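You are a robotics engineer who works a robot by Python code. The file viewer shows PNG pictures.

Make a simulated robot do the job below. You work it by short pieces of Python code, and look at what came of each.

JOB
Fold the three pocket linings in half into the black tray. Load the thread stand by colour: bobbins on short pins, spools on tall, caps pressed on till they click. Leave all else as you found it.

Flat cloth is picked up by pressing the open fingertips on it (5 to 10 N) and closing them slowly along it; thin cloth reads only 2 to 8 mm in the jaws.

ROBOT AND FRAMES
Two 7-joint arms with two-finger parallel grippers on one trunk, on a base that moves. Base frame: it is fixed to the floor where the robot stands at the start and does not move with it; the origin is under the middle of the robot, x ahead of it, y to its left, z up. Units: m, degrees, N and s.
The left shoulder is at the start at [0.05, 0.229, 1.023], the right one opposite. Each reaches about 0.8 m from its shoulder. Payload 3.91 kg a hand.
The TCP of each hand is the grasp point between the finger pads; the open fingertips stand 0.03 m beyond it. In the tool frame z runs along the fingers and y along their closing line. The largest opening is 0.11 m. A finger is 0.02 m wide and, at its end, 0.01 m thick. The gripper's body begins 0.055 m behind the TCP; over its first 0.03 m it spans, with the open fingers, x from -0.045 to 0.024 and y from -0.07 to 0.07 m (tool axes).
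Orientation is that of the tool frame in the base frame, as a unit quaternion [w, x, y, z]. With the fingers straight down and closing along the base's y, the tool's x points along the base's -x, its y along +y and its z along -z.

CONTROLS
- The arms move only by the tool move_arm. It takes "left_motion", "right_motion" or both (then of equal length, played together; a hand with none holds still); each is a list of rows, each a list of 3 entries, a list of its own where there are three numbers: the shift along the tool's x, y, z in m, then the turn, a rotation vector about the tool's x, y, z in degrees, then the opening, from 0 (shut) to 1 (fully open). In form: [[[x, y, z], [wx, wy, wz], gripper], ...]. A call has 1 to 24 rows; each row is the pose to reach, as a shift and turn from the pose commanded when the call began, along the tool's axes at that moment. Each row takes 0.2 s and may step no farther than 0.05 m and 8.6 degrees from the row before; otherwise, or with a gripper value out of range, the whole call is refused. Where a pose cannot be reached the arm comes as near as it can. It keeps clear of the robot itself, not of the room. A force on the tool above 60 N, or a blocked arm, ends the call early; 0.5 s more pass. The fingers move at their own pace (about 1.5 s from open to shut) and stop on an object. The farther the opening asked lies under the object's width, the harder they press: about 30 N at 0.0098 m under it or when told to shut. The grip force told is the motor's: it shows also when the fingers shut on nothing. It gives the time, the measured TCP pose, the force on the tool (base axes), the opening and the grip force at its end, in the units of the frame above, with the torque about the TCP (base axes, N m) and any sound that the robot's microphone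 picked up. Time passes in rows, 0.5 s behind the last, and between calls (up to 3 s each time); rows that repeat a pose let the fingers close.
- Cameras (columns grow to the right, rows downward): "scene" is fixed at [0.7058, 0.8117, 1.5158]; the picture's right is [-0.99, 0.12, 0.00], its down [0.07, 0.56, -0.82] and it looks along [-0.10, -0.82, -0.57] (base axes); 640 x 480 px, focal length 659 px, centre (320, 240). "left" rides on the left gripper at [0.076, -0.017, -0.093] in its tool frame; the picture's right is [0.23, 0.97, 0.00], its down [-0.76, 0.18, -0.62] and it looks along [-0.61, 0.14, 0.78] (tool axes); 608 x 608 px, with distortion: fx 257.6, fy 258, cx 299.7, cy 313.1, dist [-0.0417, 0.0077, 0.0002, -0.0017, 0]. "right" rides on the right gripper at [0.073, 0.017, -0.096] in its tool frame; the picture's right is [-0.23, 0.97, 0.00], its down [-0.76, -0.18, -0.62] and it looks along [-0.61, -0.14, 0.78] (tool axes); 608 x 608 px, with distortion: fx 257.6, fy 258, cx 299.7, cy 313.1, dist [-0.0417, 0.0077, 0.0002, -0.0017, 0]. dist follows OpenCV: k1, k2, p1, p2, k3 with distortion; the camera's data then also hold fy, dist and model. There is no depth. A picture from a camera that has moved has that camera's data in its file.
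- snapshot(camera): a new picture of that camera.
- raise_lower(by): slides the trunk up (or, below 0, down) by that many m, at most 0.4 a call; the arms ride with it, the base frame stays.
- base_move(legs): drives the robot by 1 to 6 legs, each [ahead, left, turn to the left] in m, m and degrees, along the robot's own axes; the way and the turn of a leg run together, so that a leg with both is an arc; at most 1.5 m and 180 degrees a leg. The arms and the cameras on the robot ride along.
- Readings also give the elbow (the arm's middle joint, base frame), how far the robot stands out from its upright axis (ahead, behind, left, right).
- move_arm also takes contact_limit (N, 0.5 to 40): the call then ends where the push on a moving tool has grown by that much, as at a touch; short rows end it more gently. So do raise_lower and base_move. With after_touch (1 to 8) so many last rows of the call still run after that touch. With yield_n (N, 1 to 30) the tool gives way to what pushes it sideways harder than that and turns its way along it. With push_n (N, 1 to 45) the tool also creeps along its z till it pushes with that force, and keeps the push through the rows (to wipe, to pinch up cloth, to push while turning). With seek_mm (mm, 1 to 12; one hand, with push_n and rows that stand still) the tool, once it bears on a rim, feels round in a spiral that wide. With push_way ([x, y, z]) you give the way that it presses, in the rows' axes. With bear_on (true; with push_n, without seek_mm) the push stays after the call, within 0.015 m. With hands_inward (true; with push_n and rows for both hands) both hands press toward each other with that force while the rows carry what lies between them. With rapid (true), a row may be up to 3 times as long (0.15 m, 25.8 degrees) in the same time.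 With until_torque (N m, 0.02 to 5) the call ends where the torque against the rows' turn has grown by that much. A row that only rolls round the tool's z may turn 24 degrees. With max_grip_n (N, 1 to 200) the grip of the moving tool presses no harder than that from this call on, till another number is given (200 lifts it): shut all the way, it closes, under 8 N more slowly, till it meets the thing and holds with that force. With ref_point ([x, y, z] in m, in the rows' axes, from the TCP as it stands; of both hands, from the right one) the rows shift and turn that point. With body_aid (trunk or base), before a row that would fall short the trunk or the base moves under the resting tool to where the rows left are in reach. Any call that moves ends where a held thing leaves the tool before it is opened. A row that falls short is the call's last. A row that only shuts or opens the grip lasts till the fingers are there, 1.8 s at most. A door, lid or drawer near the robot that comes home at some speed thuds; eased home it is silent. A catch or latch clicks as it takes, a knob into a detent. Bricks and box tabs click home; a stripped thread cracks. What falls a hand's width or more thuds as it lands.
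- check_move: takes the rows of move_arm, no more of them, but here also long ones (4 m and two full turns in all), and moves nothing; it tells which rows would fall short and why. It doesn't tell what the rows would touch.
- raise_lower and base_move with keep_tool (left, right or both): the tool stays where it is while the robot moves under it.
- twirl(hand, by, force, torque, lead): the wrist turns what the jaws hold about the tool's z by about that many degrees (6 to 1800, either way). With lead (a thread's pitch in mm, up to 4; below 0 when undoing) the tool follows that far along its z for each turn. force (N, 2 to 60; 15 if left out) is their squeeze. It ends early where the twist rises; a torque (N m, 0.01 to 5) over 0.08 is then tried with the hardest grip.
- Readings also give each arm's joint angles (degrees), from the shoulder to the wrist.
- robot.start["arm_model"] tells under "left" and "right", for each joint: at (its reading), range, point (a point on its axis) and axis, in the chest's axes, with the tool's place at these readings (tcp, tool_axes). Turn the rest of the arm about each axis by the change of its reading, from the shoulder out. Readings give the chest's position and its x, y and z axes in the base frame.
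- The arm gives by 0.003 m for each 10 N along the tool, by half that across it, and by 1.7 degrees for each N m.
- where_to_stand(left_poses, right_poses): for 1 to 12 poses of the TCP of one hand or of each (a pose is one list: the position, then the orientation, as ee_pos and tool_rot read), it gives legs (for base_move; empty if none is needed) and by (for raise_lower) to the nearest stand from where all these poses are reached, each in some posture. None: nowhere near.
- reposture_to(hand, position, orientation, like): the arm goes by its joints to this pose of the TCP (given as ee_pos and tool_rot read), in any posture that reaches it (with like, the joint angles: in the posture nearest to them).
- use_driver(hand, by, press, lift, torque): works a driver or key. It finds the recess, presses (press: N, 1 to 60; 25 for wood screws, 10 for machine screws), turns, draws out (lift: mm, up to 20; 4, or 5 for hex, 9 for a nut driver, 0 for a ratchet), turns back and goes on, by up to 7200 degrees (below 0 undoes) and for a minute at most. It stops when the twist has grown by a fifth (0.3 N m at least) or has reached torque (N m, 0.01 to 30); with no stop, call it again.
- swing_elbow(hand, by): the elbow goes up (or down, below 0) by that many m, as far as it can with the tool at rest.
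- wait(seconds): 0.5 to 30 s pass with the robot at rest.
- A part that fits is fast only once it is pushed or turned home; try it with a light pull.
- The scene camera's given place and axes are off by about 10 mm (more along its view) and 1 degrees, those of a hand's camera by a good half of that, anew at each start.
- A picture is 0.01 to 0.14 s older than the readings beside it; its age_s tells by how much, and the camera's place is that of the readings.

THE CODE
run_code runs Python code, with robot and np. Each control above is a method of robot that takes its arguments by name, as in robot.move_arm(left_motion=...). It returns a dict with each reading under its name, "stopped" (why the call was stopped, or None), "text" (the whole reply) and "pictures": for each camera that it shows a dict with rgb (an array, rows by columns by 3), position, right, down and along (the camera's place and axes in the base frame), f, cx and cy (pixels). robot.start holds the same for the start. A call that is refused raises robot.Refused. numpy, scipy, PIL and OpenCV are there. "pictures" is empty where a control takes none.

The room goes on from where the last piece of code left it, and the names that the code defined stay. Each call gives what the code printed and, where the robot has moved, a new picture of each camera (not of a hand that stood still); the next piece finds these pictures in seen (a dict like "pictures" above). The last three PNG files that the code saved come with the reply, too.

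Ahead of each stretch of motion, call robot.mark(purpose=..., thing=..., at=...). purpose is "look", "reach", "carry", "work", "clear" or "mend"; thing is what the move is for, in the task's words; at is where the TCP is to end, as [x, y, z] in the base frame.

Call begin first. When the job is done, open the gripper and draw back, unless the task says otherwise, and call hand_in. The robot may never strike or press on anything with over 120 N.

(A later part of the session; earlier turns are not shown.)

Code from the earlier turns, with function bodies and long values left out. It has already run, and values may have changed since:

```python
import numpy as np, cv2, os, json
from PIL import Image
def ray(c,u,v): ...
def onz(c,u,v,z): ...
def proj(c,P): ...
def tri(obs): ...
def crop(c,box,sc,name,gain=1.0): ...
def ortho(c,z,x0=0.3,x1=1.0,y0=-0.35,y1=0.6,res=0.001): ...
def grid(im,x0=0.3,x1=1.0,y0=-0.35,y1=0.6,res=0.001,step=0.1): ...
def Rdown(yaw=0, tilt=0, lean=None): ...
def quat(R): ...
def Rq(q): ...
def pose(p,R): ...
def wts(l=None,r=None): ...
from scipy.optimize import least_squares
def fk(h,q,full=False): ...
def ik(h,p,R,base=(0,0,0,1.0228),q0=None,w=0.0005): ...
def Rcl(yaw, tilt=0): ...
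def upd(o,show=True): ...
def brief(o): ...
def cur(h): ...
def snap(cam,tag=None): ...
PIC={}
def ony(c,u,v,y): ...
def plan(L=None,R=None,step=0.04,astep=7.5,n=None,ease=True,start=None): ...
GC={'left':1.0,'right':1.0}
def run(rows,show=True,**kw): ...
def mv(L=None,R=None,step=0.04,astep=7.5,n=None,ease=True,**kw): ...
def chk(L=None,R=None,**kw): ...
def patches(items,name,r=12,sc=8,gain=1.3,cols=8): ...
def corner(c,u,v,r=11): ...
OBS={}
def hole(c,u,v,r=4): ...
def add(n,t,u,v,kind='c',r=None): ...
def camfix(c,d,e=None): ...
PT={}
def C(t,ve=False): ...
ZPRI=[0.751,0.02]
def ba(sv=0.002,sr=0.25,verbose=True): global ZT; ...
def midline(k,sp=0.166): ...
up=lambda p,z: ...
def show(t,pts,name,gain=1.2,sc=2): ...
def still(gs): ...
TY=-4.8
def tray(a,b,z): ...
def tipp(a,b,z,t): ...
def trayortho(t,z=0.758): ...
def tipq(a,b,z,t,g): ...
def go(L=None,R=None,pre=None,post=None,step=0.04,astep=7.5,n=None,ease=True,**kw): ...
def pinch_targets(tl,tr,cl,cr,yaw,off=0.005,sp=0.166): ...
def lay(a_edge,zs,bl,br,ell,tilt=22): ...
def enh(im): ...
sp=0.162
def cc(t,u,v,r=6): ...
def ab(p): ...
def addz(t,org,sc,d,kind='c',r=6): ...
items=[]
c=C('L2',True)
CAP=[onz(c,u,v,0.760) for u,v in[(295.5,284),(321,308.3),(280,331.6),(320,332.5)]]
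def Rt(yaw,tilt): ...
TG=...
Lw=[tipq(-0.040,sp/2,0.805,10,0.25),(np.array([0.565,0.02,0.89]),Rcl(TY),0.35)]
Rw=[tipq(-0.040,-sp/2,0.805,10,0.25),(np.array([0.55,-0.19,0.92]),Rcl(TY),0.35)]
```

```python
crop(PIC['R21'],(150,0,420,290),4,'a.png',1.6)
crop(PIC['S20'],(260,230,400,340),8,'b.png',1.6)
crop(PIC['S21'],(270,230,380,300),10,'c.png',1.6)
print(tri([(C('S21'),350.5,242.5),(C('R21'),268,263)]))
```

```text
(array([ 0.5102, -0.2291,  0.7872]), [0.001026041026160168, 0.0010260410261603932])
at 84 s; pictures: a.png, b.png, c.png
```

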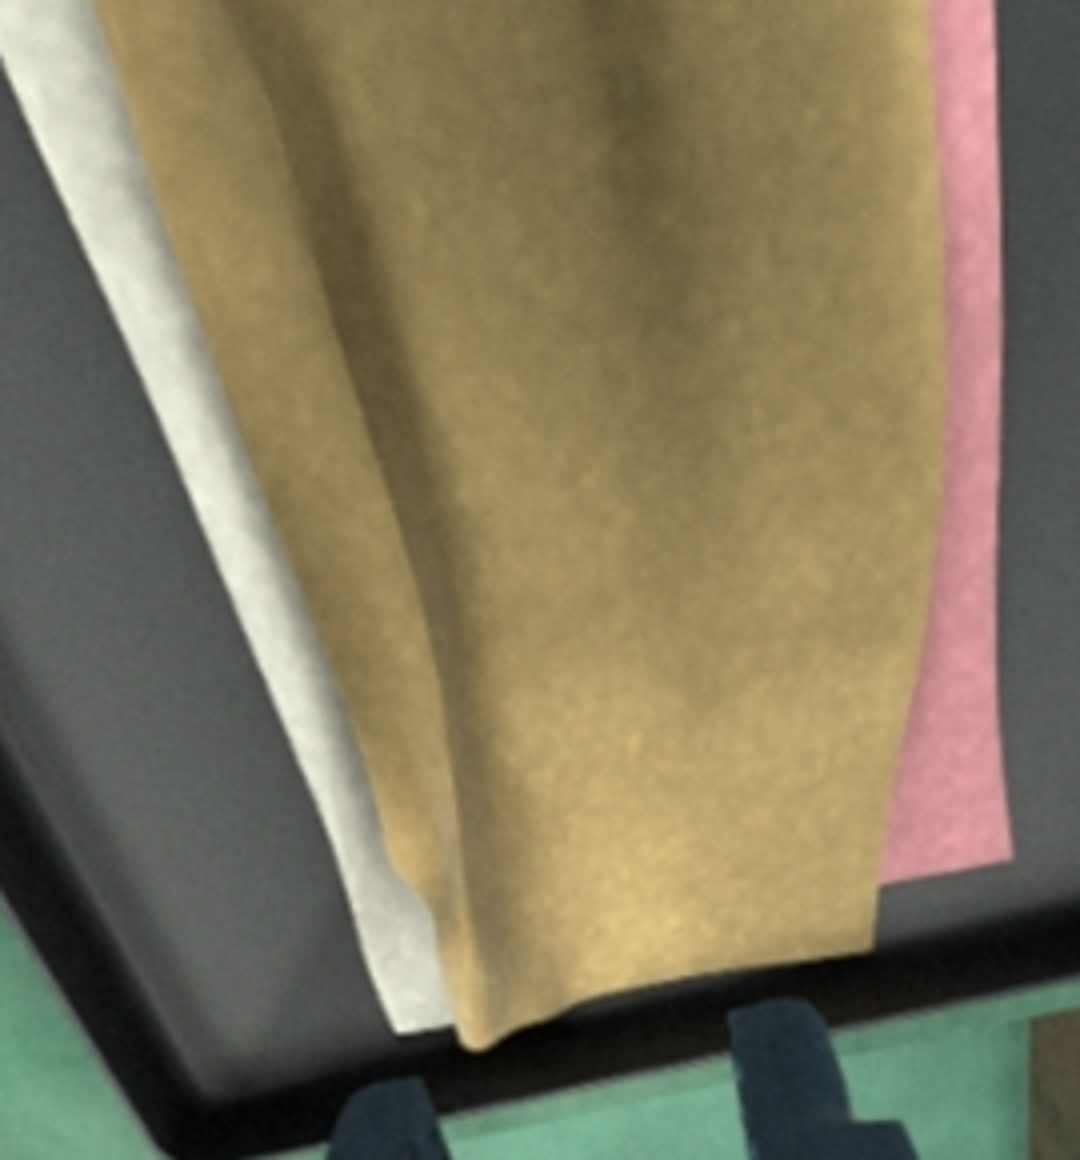

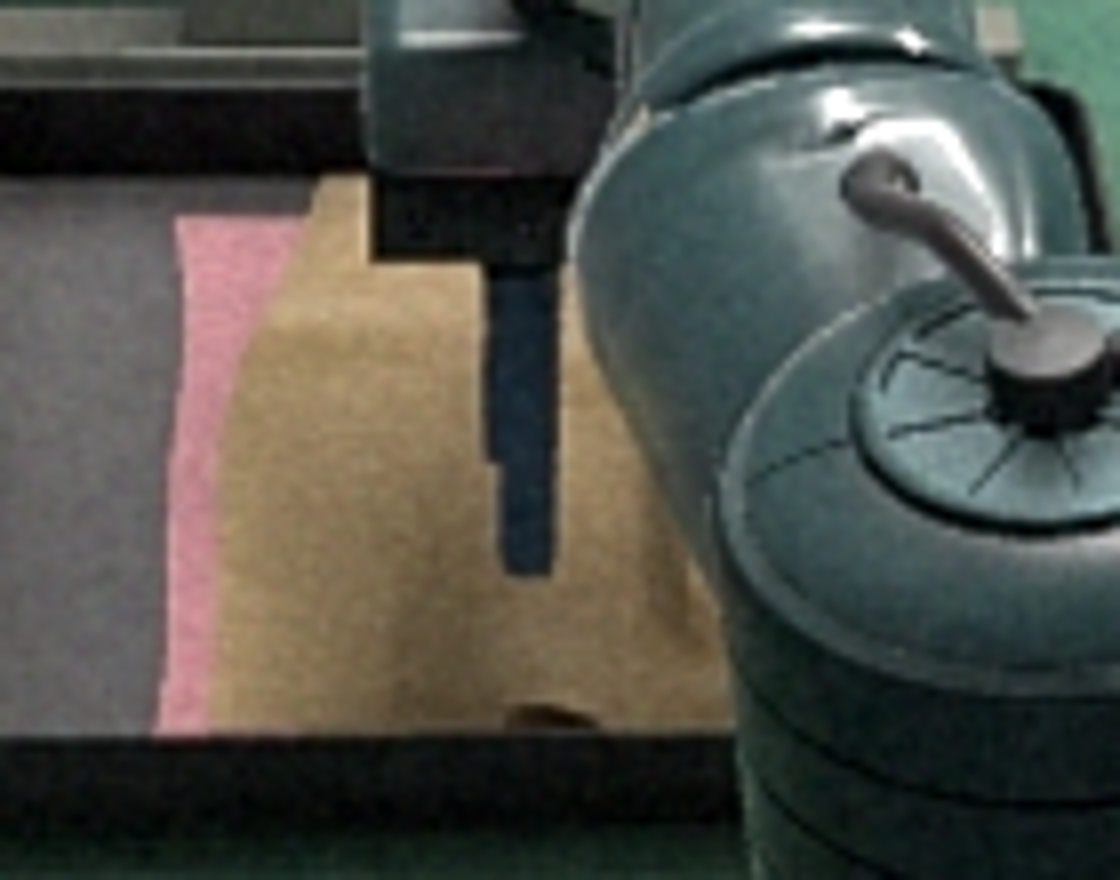

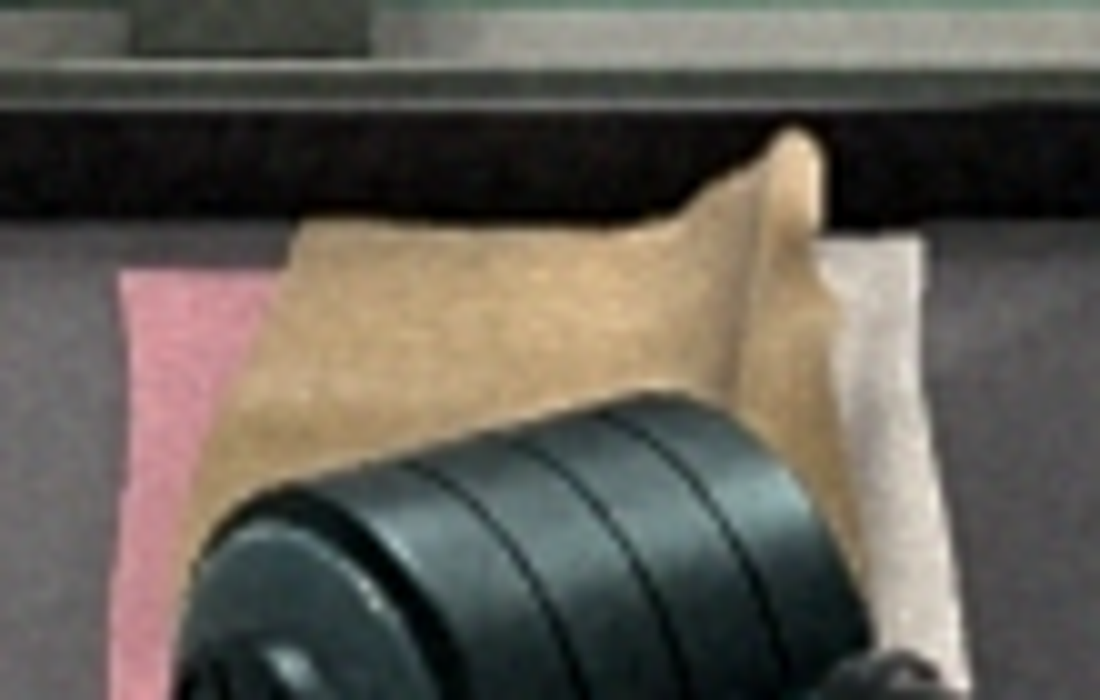

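```python
Rm=Rcl(TY)
def tipw(x,y,z,g=0): return (np.array([x,y,z+0.03]),Rm,g)
robot.mark(purpose='mend',thing='tan pocket lining',at=[0.495,-0.213,0.797])
o=go(None,[tipw(0.556,-0.216,0.80,0.02),tipw(0.552,-0.217,0.773,0.02)],step=0.03)
o=go(None,[tipw(0.525,-0.215,0.769,0.02),tipw(0.503,-0.213,0.766,0.02)],step=0.012,contact_limit=4)
for k in('right','scene'): snap(k,k[0].upper()+'22')
crop(PIC['S22'],(270,230,380,300),10,'c.png',1.6)
```

```text
t=85.8 stop=None
 l p=[0.6643 0.2828 0.8896] F=[-0.2 -0.1  0. ] w=0.0460 g=0.0 q=[ 79  46 -85 110  73 -84  58]
 r p=[ 0.5516 -0.2168  0.8029] F=[-0.1 -0.6  0.1] w=0.0023 g=0.0 q=[  60   78  -84  124 -109   74  -34] 
 base [0.2155, 0.095, 1.8] [0.2125, 0.096, 1.1233] ["right joints allow a turn about the tool's z of: [200.0, -130.0]"]
t=88.2 stop=None
 l p=[0.6644 0.2829 0.8896] F=[ 0.  -0.2 -0.3] w=0.0460 g=0.1 q=[ 79  46 -85 110  73 -84  58]
 r p=[ 0.5028 -0.2124  0.7959] F=[-0.2  0.2 -0.1] w=0.0023 g=0.1 q=[  56   83  -86  132 -114   71  -30] 
 base [0.2155, 0.095, 1.8] [0.2125, 0.096, 1.1233] ["right joints allow a turn about the tool's z of: [200.0, -140.0]"]
at 88 s; pictures: scene, right, c.png
```

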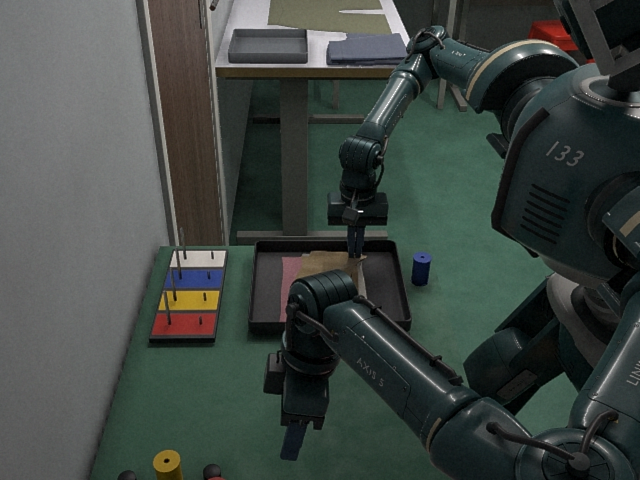

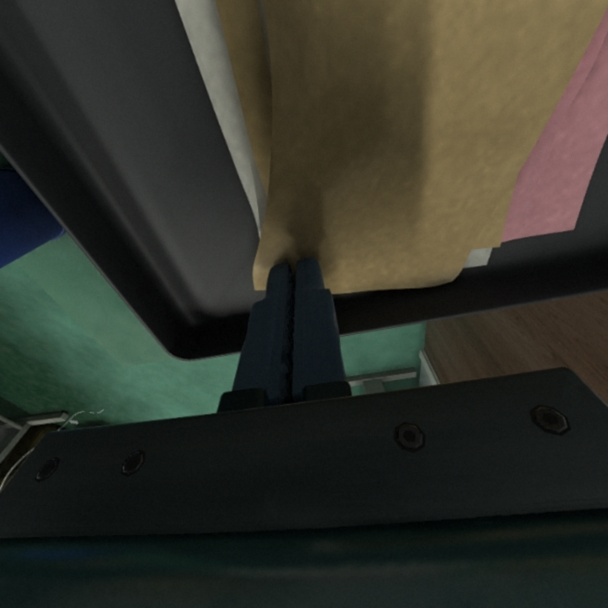

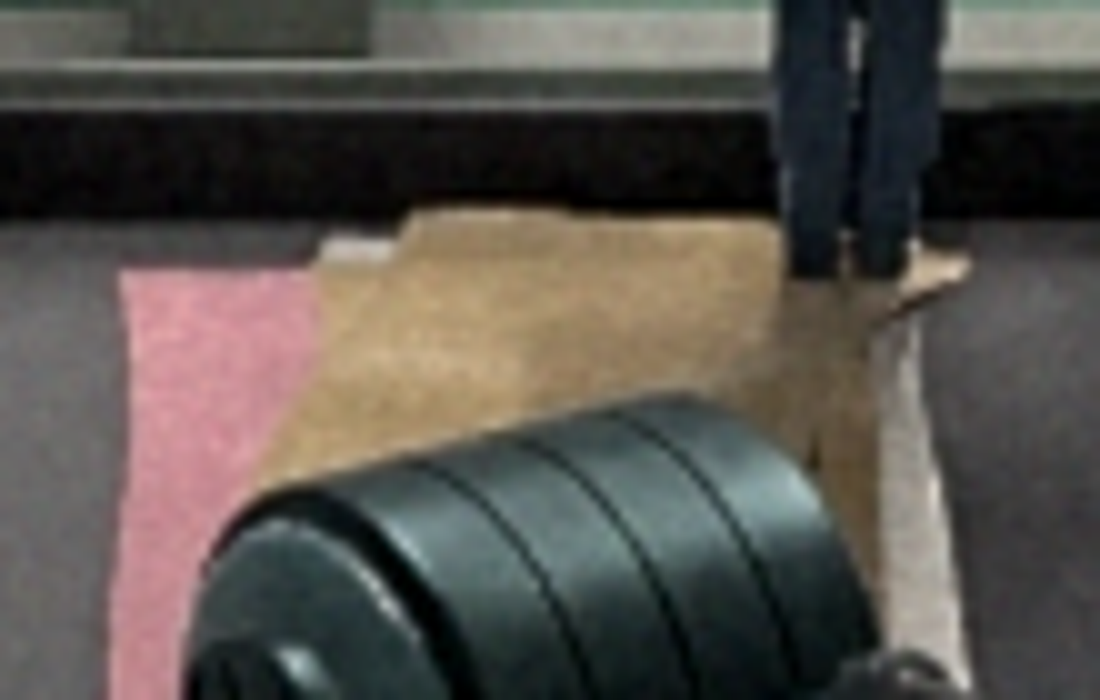

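```python
for name,ob in {'top R':[('S22',311,251),('R22',460,276)],'bot R':[('S22',302,256),('R22',499,247)],'fold R':[('S22',367,256),('R22',253,287)]}.items():
    p,e=tri([(C(t),u,v) for t,u,v in ob]);print(name,ab(p),np.round(e,4))
crop(PIC['R22'],(200,0,608,310),3.5,'a.png',1.6)
Image.fromarray(np.hstack([trayortho(t,0.764) for t in('R21','R22','S22')])).save('b.png')
```

```text
top R [ 0.028  -0.109   0.7624] [0.0005 0.0005]
bot R [ 0.0462 -0.0974  0.7594] [0.0001 0.0001]
fold R [-0.0801 -0.0896  0.7634] [0.0008 0.0008]
at 88 s; pictures: a.png, b.png
```

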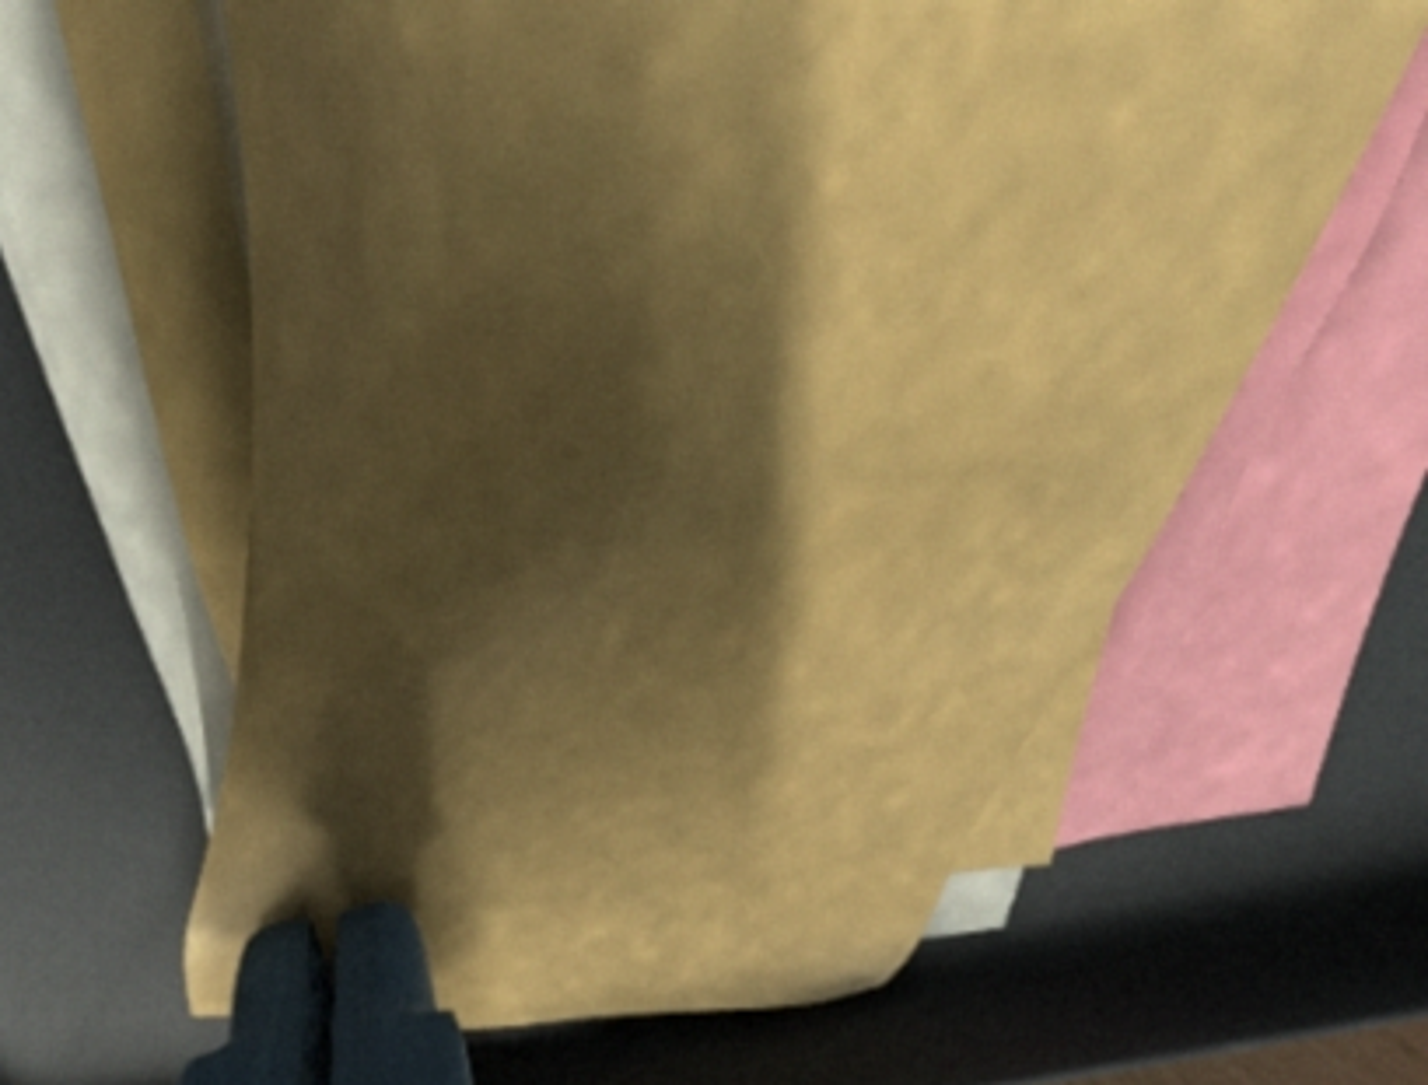

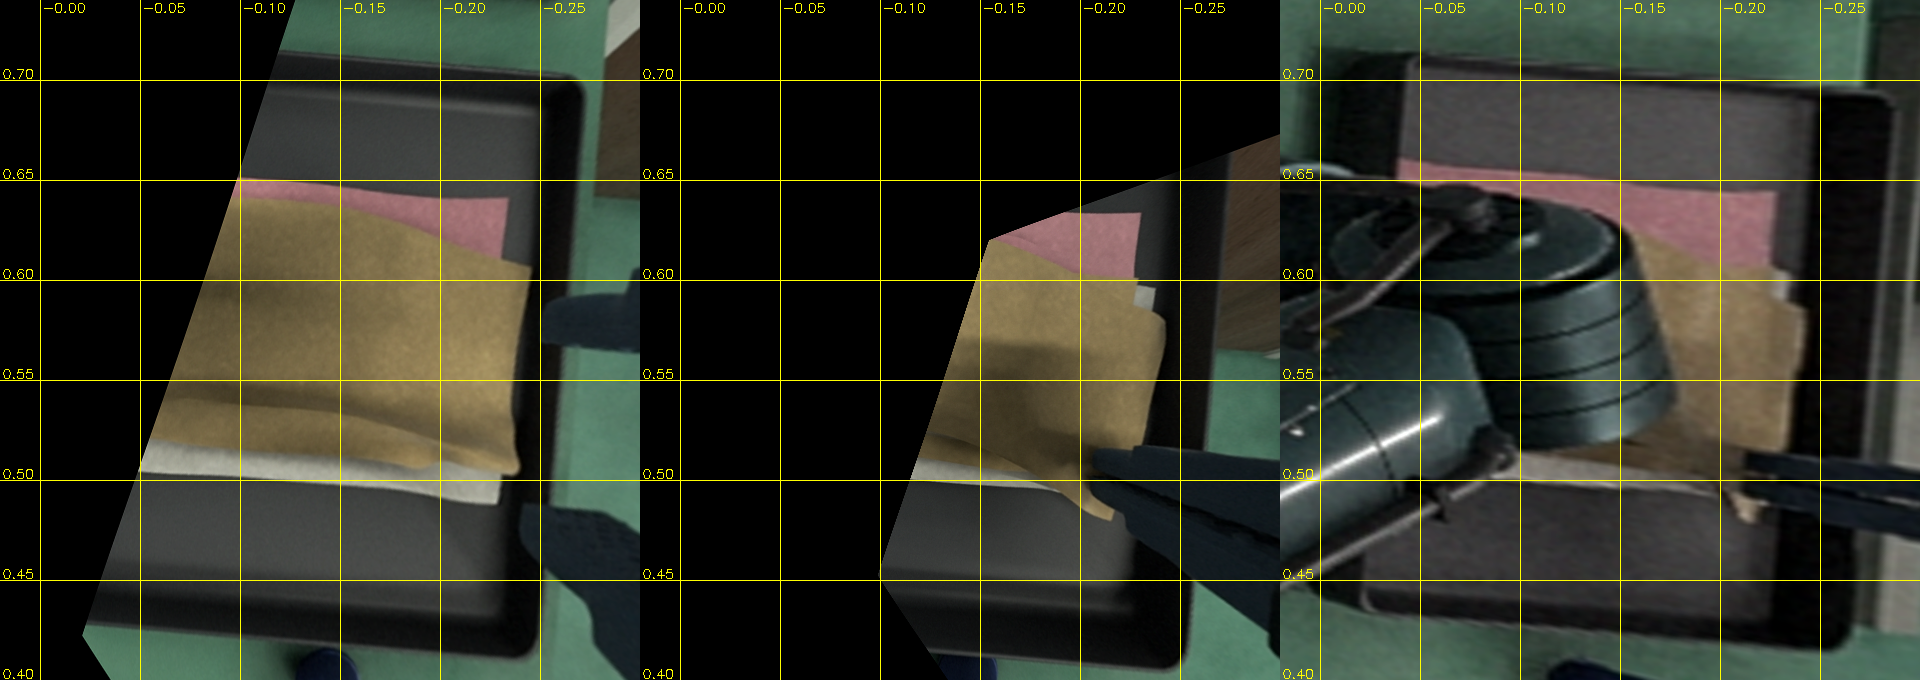

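```python
robot.mark(purpose='clear',thing='tan pocket lining',at=[0.54,-0.16,0.92])
o=go(None,[tipw(0.505,-0.212,0.80,0.1),(np.array([0.54,-0.15,0.92]),Rm,0.6)],step=0.03)
for k in('right','scene'): snap(k,k[0].upper()+'23')
crop(PIC['S23'],(270,230,380,300),10,'c.png',1.6)
crop(PIC['R23'],(150,0,450,310),4,'a.png',1.6)
```

```text
t=90.4 stop=None
 l p=[0.6643 0.2828 0.8896] F=[-0.1  0.  -0.2] w=0.0460 g=0.1 q=[ 78  46 -85 110  73 -84  58]
 r p=[ 0.5397 -0.1509  0.9203] F=[-0.2  0.1 -0.3] w=0.0667 g=0.0 q=[ 73  71 -74 135 -95  93 -20] 
 base [0.2155, 0.095, 1.8] [0.2127, 0.0962, 1.1245] ["right joints allow a turn about the tool's z of: [190.0, -150.0]"]
at 90 s; pictures: scene, right, c.png, a.png
```

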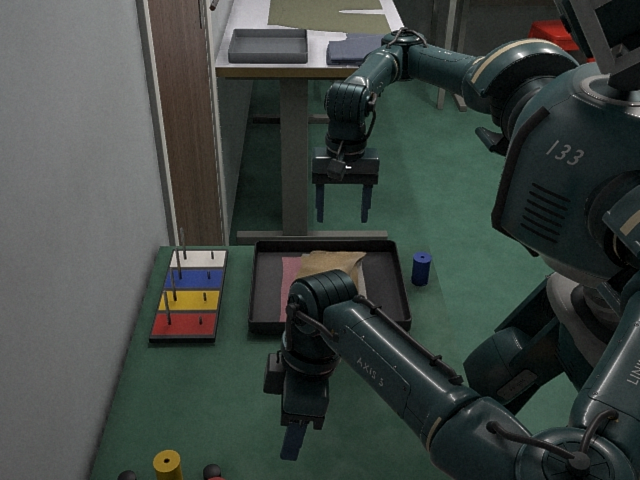

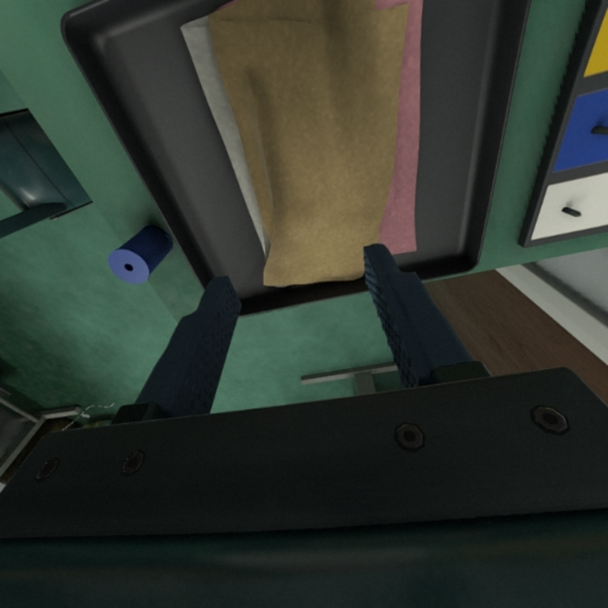

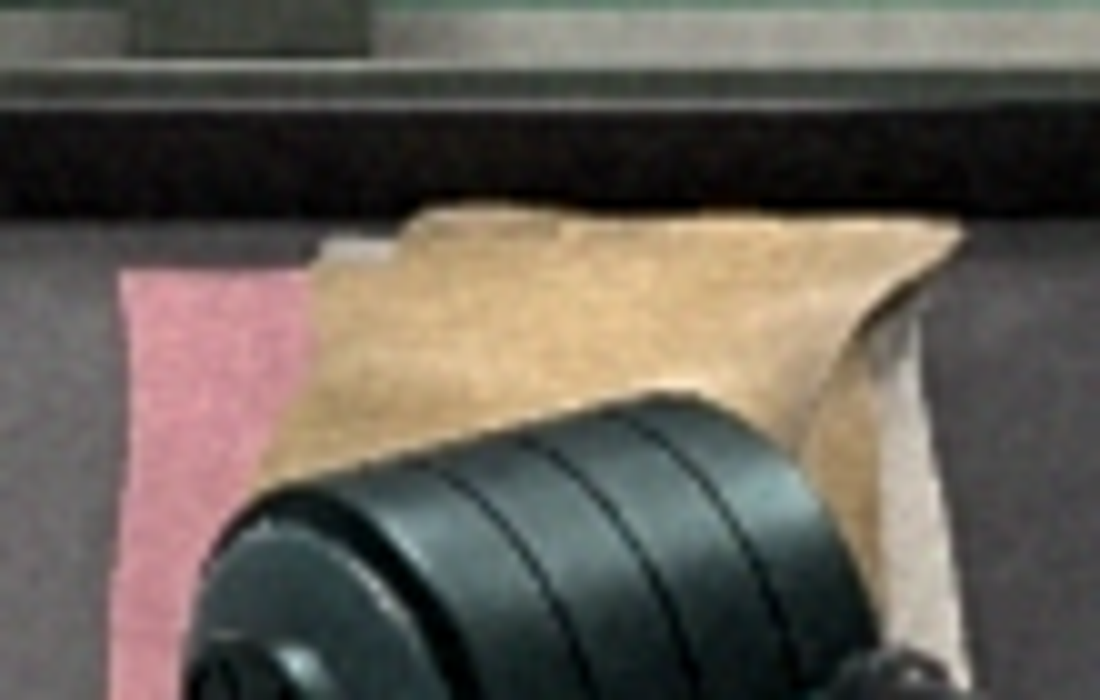

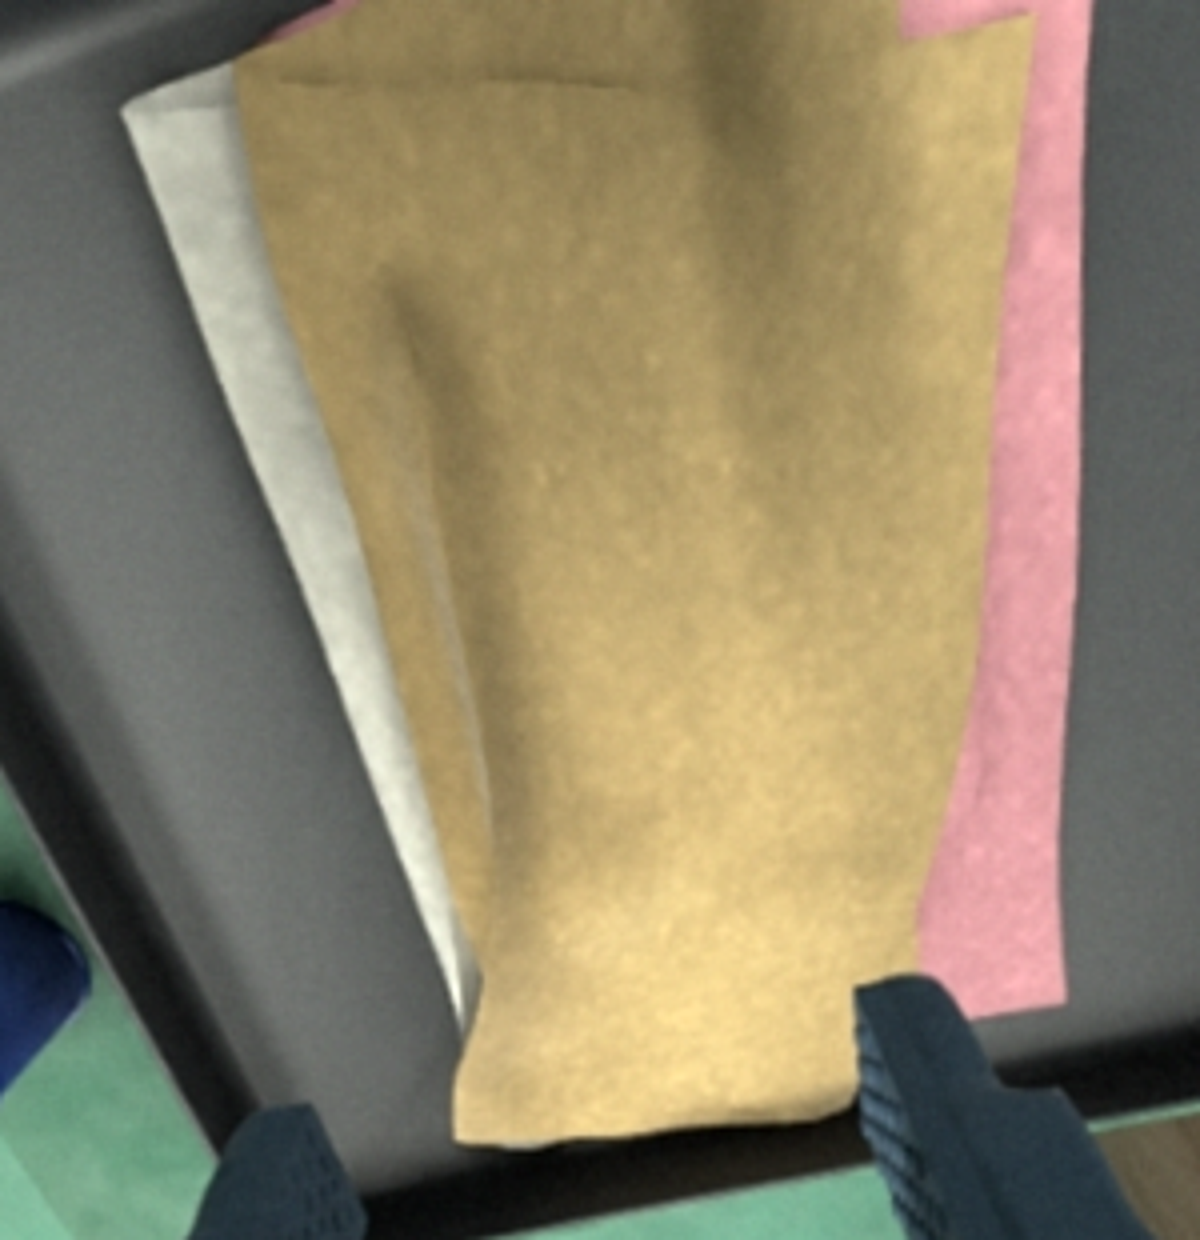

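```python
robot.mark(purpose='reach',thing='yellow bobbin',at=[0.683,0.283,0.785])
o=upd(robot.base_move(legs=[[-0.076,-0.075,0.0],[0,0,-59.0]],keep_tool='left'))
print(o['text'])
for k in('left','right','scene'): snap(k,k[0].upper()+'24')
show('L24',{k:v for k,v in PT.items() if k[:2] in('bo','sp')},'a.png')
```

```text
t=101.4 stop=None
 l p=[0.6619 0.2879 0.8902] F=[ 0.1 -0.3 -0.2] w=0.0460 g=0.0 q=[ 66 147 -99 122  91 -52  27]
 r p=[ 0.0996 -0.3886  0.9203] F=[ 0.   0.2 -0.2] w=0.0667 g=0.1 q=[ 73  72 -74 135 -94  93 -20] 
 base [0.1388, 0.0201, -56.7] [0.1396, 0.0191, 1.1241] []
t: 101.4
left_ee_pos: [0.6619, 0.2879, 0.8902]
left_tool_rot: [0.089, 0.037, 0.995, -0.005]
left_wrist_force: [0.1, -0.3, -0.2]
left_moment: [0.05, 0.02, 0.02]
left_width: 0.046
left_grasp_force: 0.0
left_joint angles: [66.3, 146.7, -99.1, 121.8, 91.1, -51.7, 26.9]
left_elbow: [0.387, 0.3979, 1.2211]
right_ee_pos: [0.0996, -0.3886, 0.9203]
right_tool_rot: [0.002, 0.973, 0.233, 0.002]
right_wrist_force: [0.0, 0.2, -0.2]
right_moment: [-0.03, -0.01, 0.0]
right_width: 0.0667
right_grasp_force: 0.1
right_joint angles: [72.7, 71.6, -74.3, 135.4, -94.5, 93.0, -20.4]
right_elbow: [-0.201, -0.4021, 1.095]
trunk travel left (down, up): [-0.344, 0.159]
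robot x, y, heading: [0.1388, 0.0201, -56.7]
stands out: [0.38, 0.3, 0.63, 0.58]
chest position: [0.1396, 0.0191, 1.1241]
chest axes: [[0.5535, -0.8328, 0.0], [0.8328, 0.5535, 0.0], [0.0, 0.0, 1.0]]
at 101 s; pictures: scene, right, left, a.png
```

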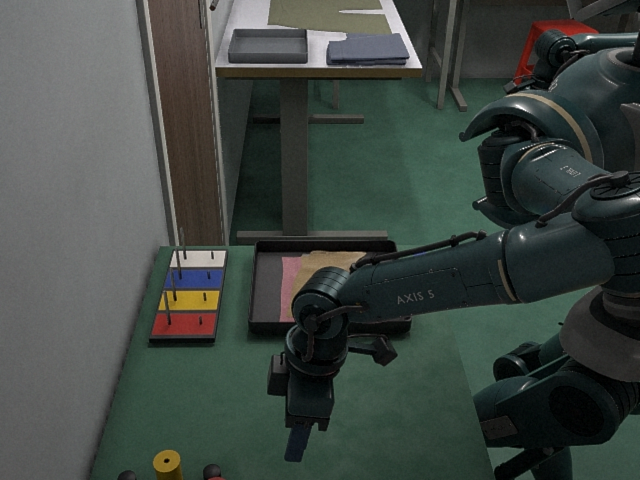

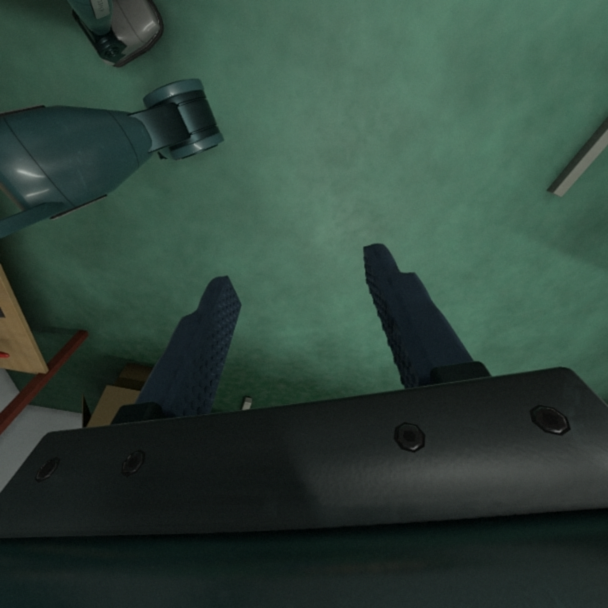

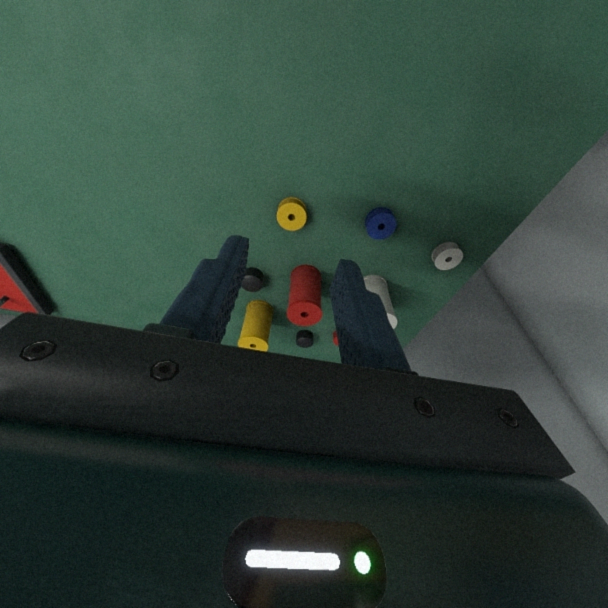

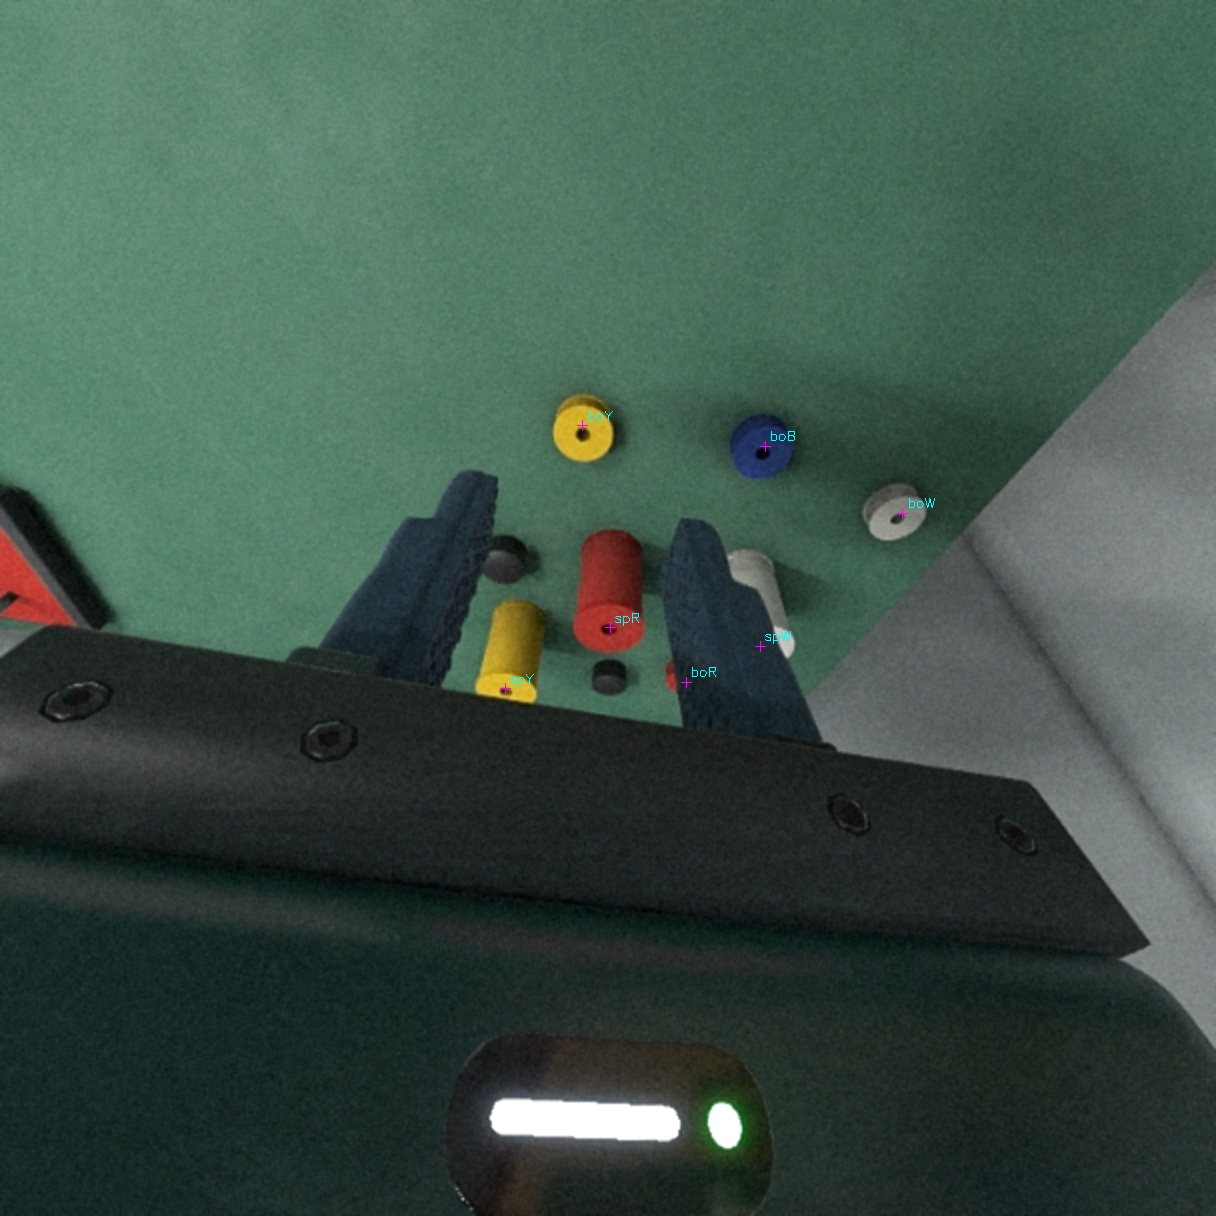

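```python
COL={'W':0,'B':1,'Y':2,'R':3}
def smodel(x,n):
    cx,cy,th,pitch,hu,hv,us,ut=x;k=COL[n[1]];v=(k-1.5)*pitch;s_=n[3:]
    u,v={'sb':(us,v),'tb':(ut,v),'nr':(-hu,v-hv),'nl':(-hu,v+hv),'fr':(hu,v-hv),'fl':(hu,v+hv)}[s_]
    return np.array([cx+u*np.cos(th)-v*np.sin(th),cy+u*np.sin(th)+v*np.cos(th)])
ns=[n for n in PT if n[0]=='s' and n[2]=='_' and n not in('sR_nr','sR_nl','sR_fl','sR_fr')]
o_=least_squares(lambda x:np.concatenate([smodel(x,n)-PT[n][:2] for n in ns])*1000,[0.81,-0.14,-0.085,0.0626,0.05,0.026,-0.026,0.026],loss='soft_l1',f_scale=0.3,x_scale=0.001)
SM=o_.x;print(SM,np.degrees(SM[2]),np.abs(o_.fun).max(),np.std(o_.fun))
ZS=0.7648
def pin(col,kind,z=None): return np.r_[smodel(SM,'s%s_%sb'%(col,kind)),ZS if z is None else z]
RW=Rt(-5,10)
def tcp_for(axis_pt,R=None,tz=0.026): 
    R=RW if R is None else R;return np.array(axis_pt)-R[:,2]*tz
c=C('L24')
for n,uv in(('boY',(291,217)),('boB',(381,226.5)),('boW',(448,259.5))): print(n,onz(c,*hole(c,*uv,5),0.762),PT[n])
for n in('boY','boB','boW','boR'):
    p=tcp_for([*PT[n][:2],0.7587]);chk([(p+[0,0,0.1],RW,0.4),(p,RW,0.4)])
for col in 'WR':
    chk([(np.array([0.75,0.1,0.92]),RW,0.4),(tcp_for(pin(col,'t',0.89)),RW,0.4),(tcp_for(pin(col,'s',0.77)),RW,0.4)],step=0.049)
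```

```text
[ 0.8132 -0.1425 -0.0858  0.0627  0.0506  0.0259 -0.0271  0.0257] -4.914973528228085 0.6826596094346993 0.2327029572227259
boY [0.6918 0.2833 0.762 ] [0.6883 0.2828 0.7613]
boB [0.6865 0.3615 0.762 ] [0.683  0.3613 0.7617]
boW [0.7065 0.4373 0.762 ] [0.7028 0.4377 0.7624]
5 rows: every row is in reach
6 rows: every row is in reach
9 rows: every row is in reach
11 rows: every row is in reach
20 rows: every row is in reach
16 rows: every row is in reach
at 101 s; pictures: scene
```

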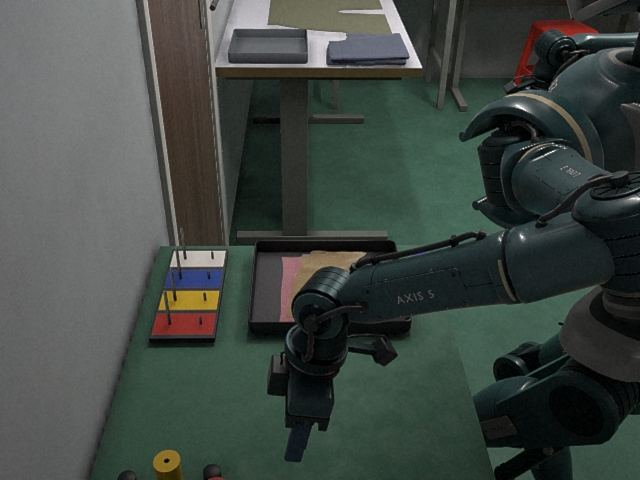

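```python
p=tcp_for([0.691,0.2833,0.7587]);p[2]=0.797
o=go([(p+[0,0,0.03],RW,0.4),(p,RW,0.4)],step=0.035)
snap('left','L25')
crop(PIC['L25'],(210,170,390,330),7,'a.png',1.3)
```

```text
t=102.5 stop=None
 l p=[0.6873 0.2835 0.7965] F=[0.  0.2 0.4] w=0.0429 g=0.0 q=[  72  133 -115  112   81  -41   34]
 r p=[ 0.0996 -0.3886  0.9205] F=[ 0.   0.2 -0.3] w=0.0667 g=0.1 q=[ 73  72 -74 135 -95  93 -20] 
 base [0.1388, 0.0201, -56.7] [0.1395, 0.0194, 1.1245] ["left joints allow a turn about the tool's z of: [200.0, -150.0]"]
at 103 s; pictures: scene, left, a.png
```

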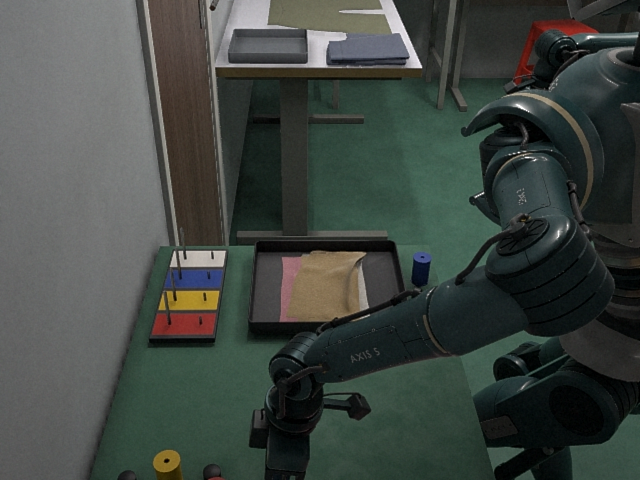

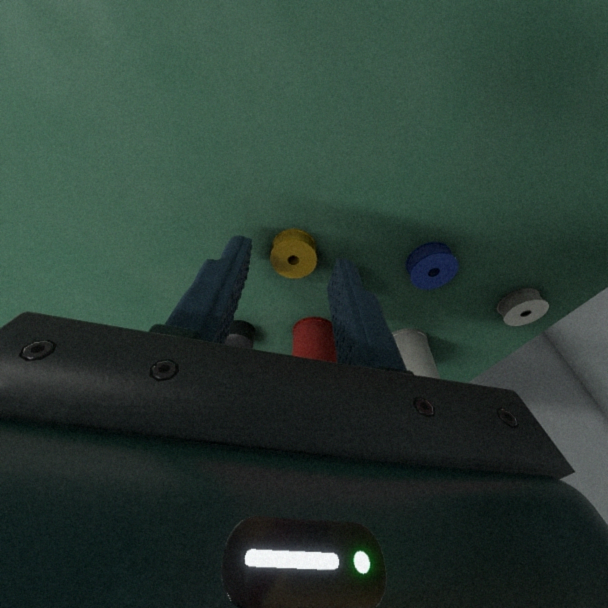

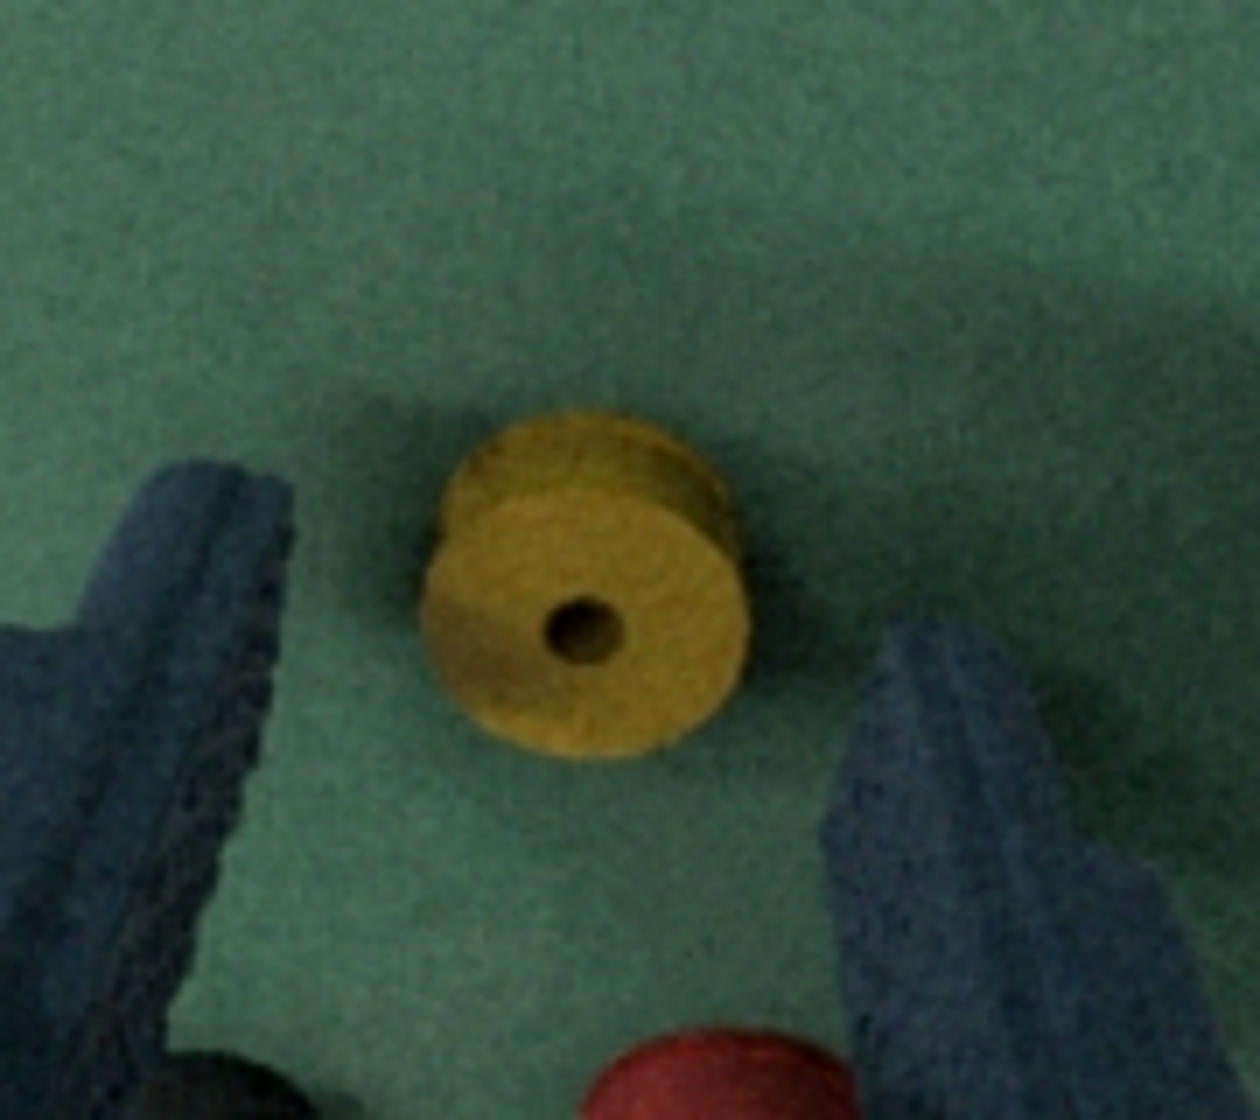

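```python
from scipy.ndimage import map_coordinates
def ring(cen,r,a0=0,a1=360,n=48,R=None):
    a=np.radians(np.linspace(a0,a1,n,endpoint=(a1-a0<360)));E=np.eye(3) if R is None else R
    P=np.array(cen)+r*(np.outer(np.cos(a),E[:,0])+np.outer(np.sin(a),E[:,1]));T=np.outer(-np.sin(a),E[:,0])+np.outer(np.cos(a),E[:,1]);return P,T
def seg(A,B,n=12,m=0.06):
    t=np.linspace(m,1-m,n)[:,None];A=np.array(A);B=np.array(B);return A+(B-A)*t,np.tile((B-A)/np.linalg.norm(B-A),(n,1))
def cat(l): return np.vstack([a for a,b in l]),np.vstack([b for a,b in l])
def edgefit(c,model,x0,sig,ranges=(6,4,2.5,2,1.5),mask=None,name=None,thr=5,sc=6,gain=1.4):
    im=cv2.GaussianBlur(c['rgb'].astype(np.float32),(0,0),0.7);x=np.array(x0,float);x0=x.copy();sig=np.array(sig,float)
    for rg in ranges:
        P,T=model(x);u=proj(c,P);t=proj(c,P+T*1e-4)-u;t/=np.linalg.norm(t,axis=1)[:,None];nn=np.stack([-t[:,1],t[:,0]],1)
        ss=np.arange(-rg-0.5,rg+0.51,0.25);prof=0
        for k in(-1,0,1):
            q=u[:,None]+ss[None,:,None]*nn[:,None]+k*0.8*t[:,None]
            prof=prof+np.stack([map_coordinates(im[...,j],[q[...,1],q[...,0]],order=1,mode='nearest') for j in range(3)],-1)/3
        g=np.linalg.norm(prof[:,4:]-prof[:,:-4],axis=-1);s2=ss[2:-2];i=g.argmax(1);ar=np.arange(len(i));gm=g[ar,i]
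        ok=(i>0)&(i<len(s2)-1)&(gm>thr)&(u.min(1)>3)&(u.max(1)<604)
        w_=np.clip(g-0.6*gm[:,None],0,None)*(np.abs(s2[None]-s2[i][:,None])<1.6);d=(w_*s2).sum(1)/(w_.sum(1)+1e-9)
        if mask is not None: ok&=~mask(u,P)
        E=u+d[:,None]*nn;w=np.clip(gm/15,0.3,1)
        f=lambda x:np.r_[(((proj(c,model(x)[0])-E)*nn).sum(1)*w)[ok]/0.3,(x-x0)/sig]
        o=least_squares(f,x,loss='cauchy' if rg<5 else 'soft_l1',f_scale=1.5,x_scale=sig);x=o.x
    u=proj(c,model(x)[0]);res=((u-E)*nn).sum(1);inl=ok&(np.abs(res)<0.8)
    info=dict(n=int(inl.sum()),of=len(ok),rms=float(np.sqrt((res[inl]**2).mean())))
    if name:
        lo=np.clip(u.min(0)-12,0,607).astype(int);hi=np.clip(u.max(0)+12,0,607).astype(int);sc=min(sc,1100/max(hi-lo))
        t=cv2.resize(np.clip(c['rgb'][lo[1]:hi[1],lo[0]:hi[0]].astype(float)*gain,0,255).astype(np.uint8),None,fx=sc,fy=sc,interpolation=cv2.INTER_CUBIC)
        for p,k in zip(u,inl): cv2.circle(t,tuple(int(round(v)) for v in (p-lo+0.5)*sc-0.5),1+int(k),(0,255,255) if k else(255,0,255),-1)
        VIS[name]=t
    return x,info
VIS={}
def vis(names,fn='a.png'):
    ts=[VIS[n] for n in names];H=max(t.shape[0] for t in ts)
    Image.fromarray(np.hstack([np.pad(t,((0,H-t.shape[0]),(0,4),(0,0))) for t in ts])).save(fn)
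def nearang(c,p):
    d=c['position']-p;return np.degrees(np.arctan2(d[1],d[0]))
c=C('L25');hs={n:hole(c,*uv,8) for n,uv in(('boY',(293,259.5)),('boB',(433,272)),('boW',(526,313)))}
o_=least_squares(lambda d:np.concatenate([proj(c,np.r_[PT[n][:2],0.762]+d)[0]-hs[n] for n in hs]),np.zeros(3),x_scale=0.001);d=o_.x;print(d,o_.fun)
for n in hs:
    p0=np.r_[PT[n][:2],0.762]+d;a=nearang(c,p0)
    m=lambda x:cat([ring([x[0],x[1],p0[2]],x[2]),ring([x[0],x[1],p0[2]],x[3],n=24),ring([x[0],x[1],p0[2]-x[4]],x[2],a-60,a+60,16)])
    x,i=edgefit(c,m,[p0[0],p0[1],0.0127,0.003,0.011],[.002,.002,.002,.001,.003],ranges=(3,2,1.5),name=n);print(n,x,i)
vis(list(hs))
```

```text
[ 0.0052  0.0003 -0.0019] [ 0.1029  0.055  -0.3951  0.2331  0.3431 -0.3332]
boY [0.6935 0.2833 0.0128 0.0031 0.0109] {'n': 87, 'of': 88, 'rms': 0.1940736872400824}
boB [0.6881 0.3619 0.0127 0.0031 0.0112] {'n': 88, 'of': 88, 'rms': 0.20489507653130676}
boW [0.7083 0.438  0.0127 0.0028 0.0102] {'n': 86, 'of': 88, 'rms': 0.15233888802386297}
at 103 s; pictures: a.png
```

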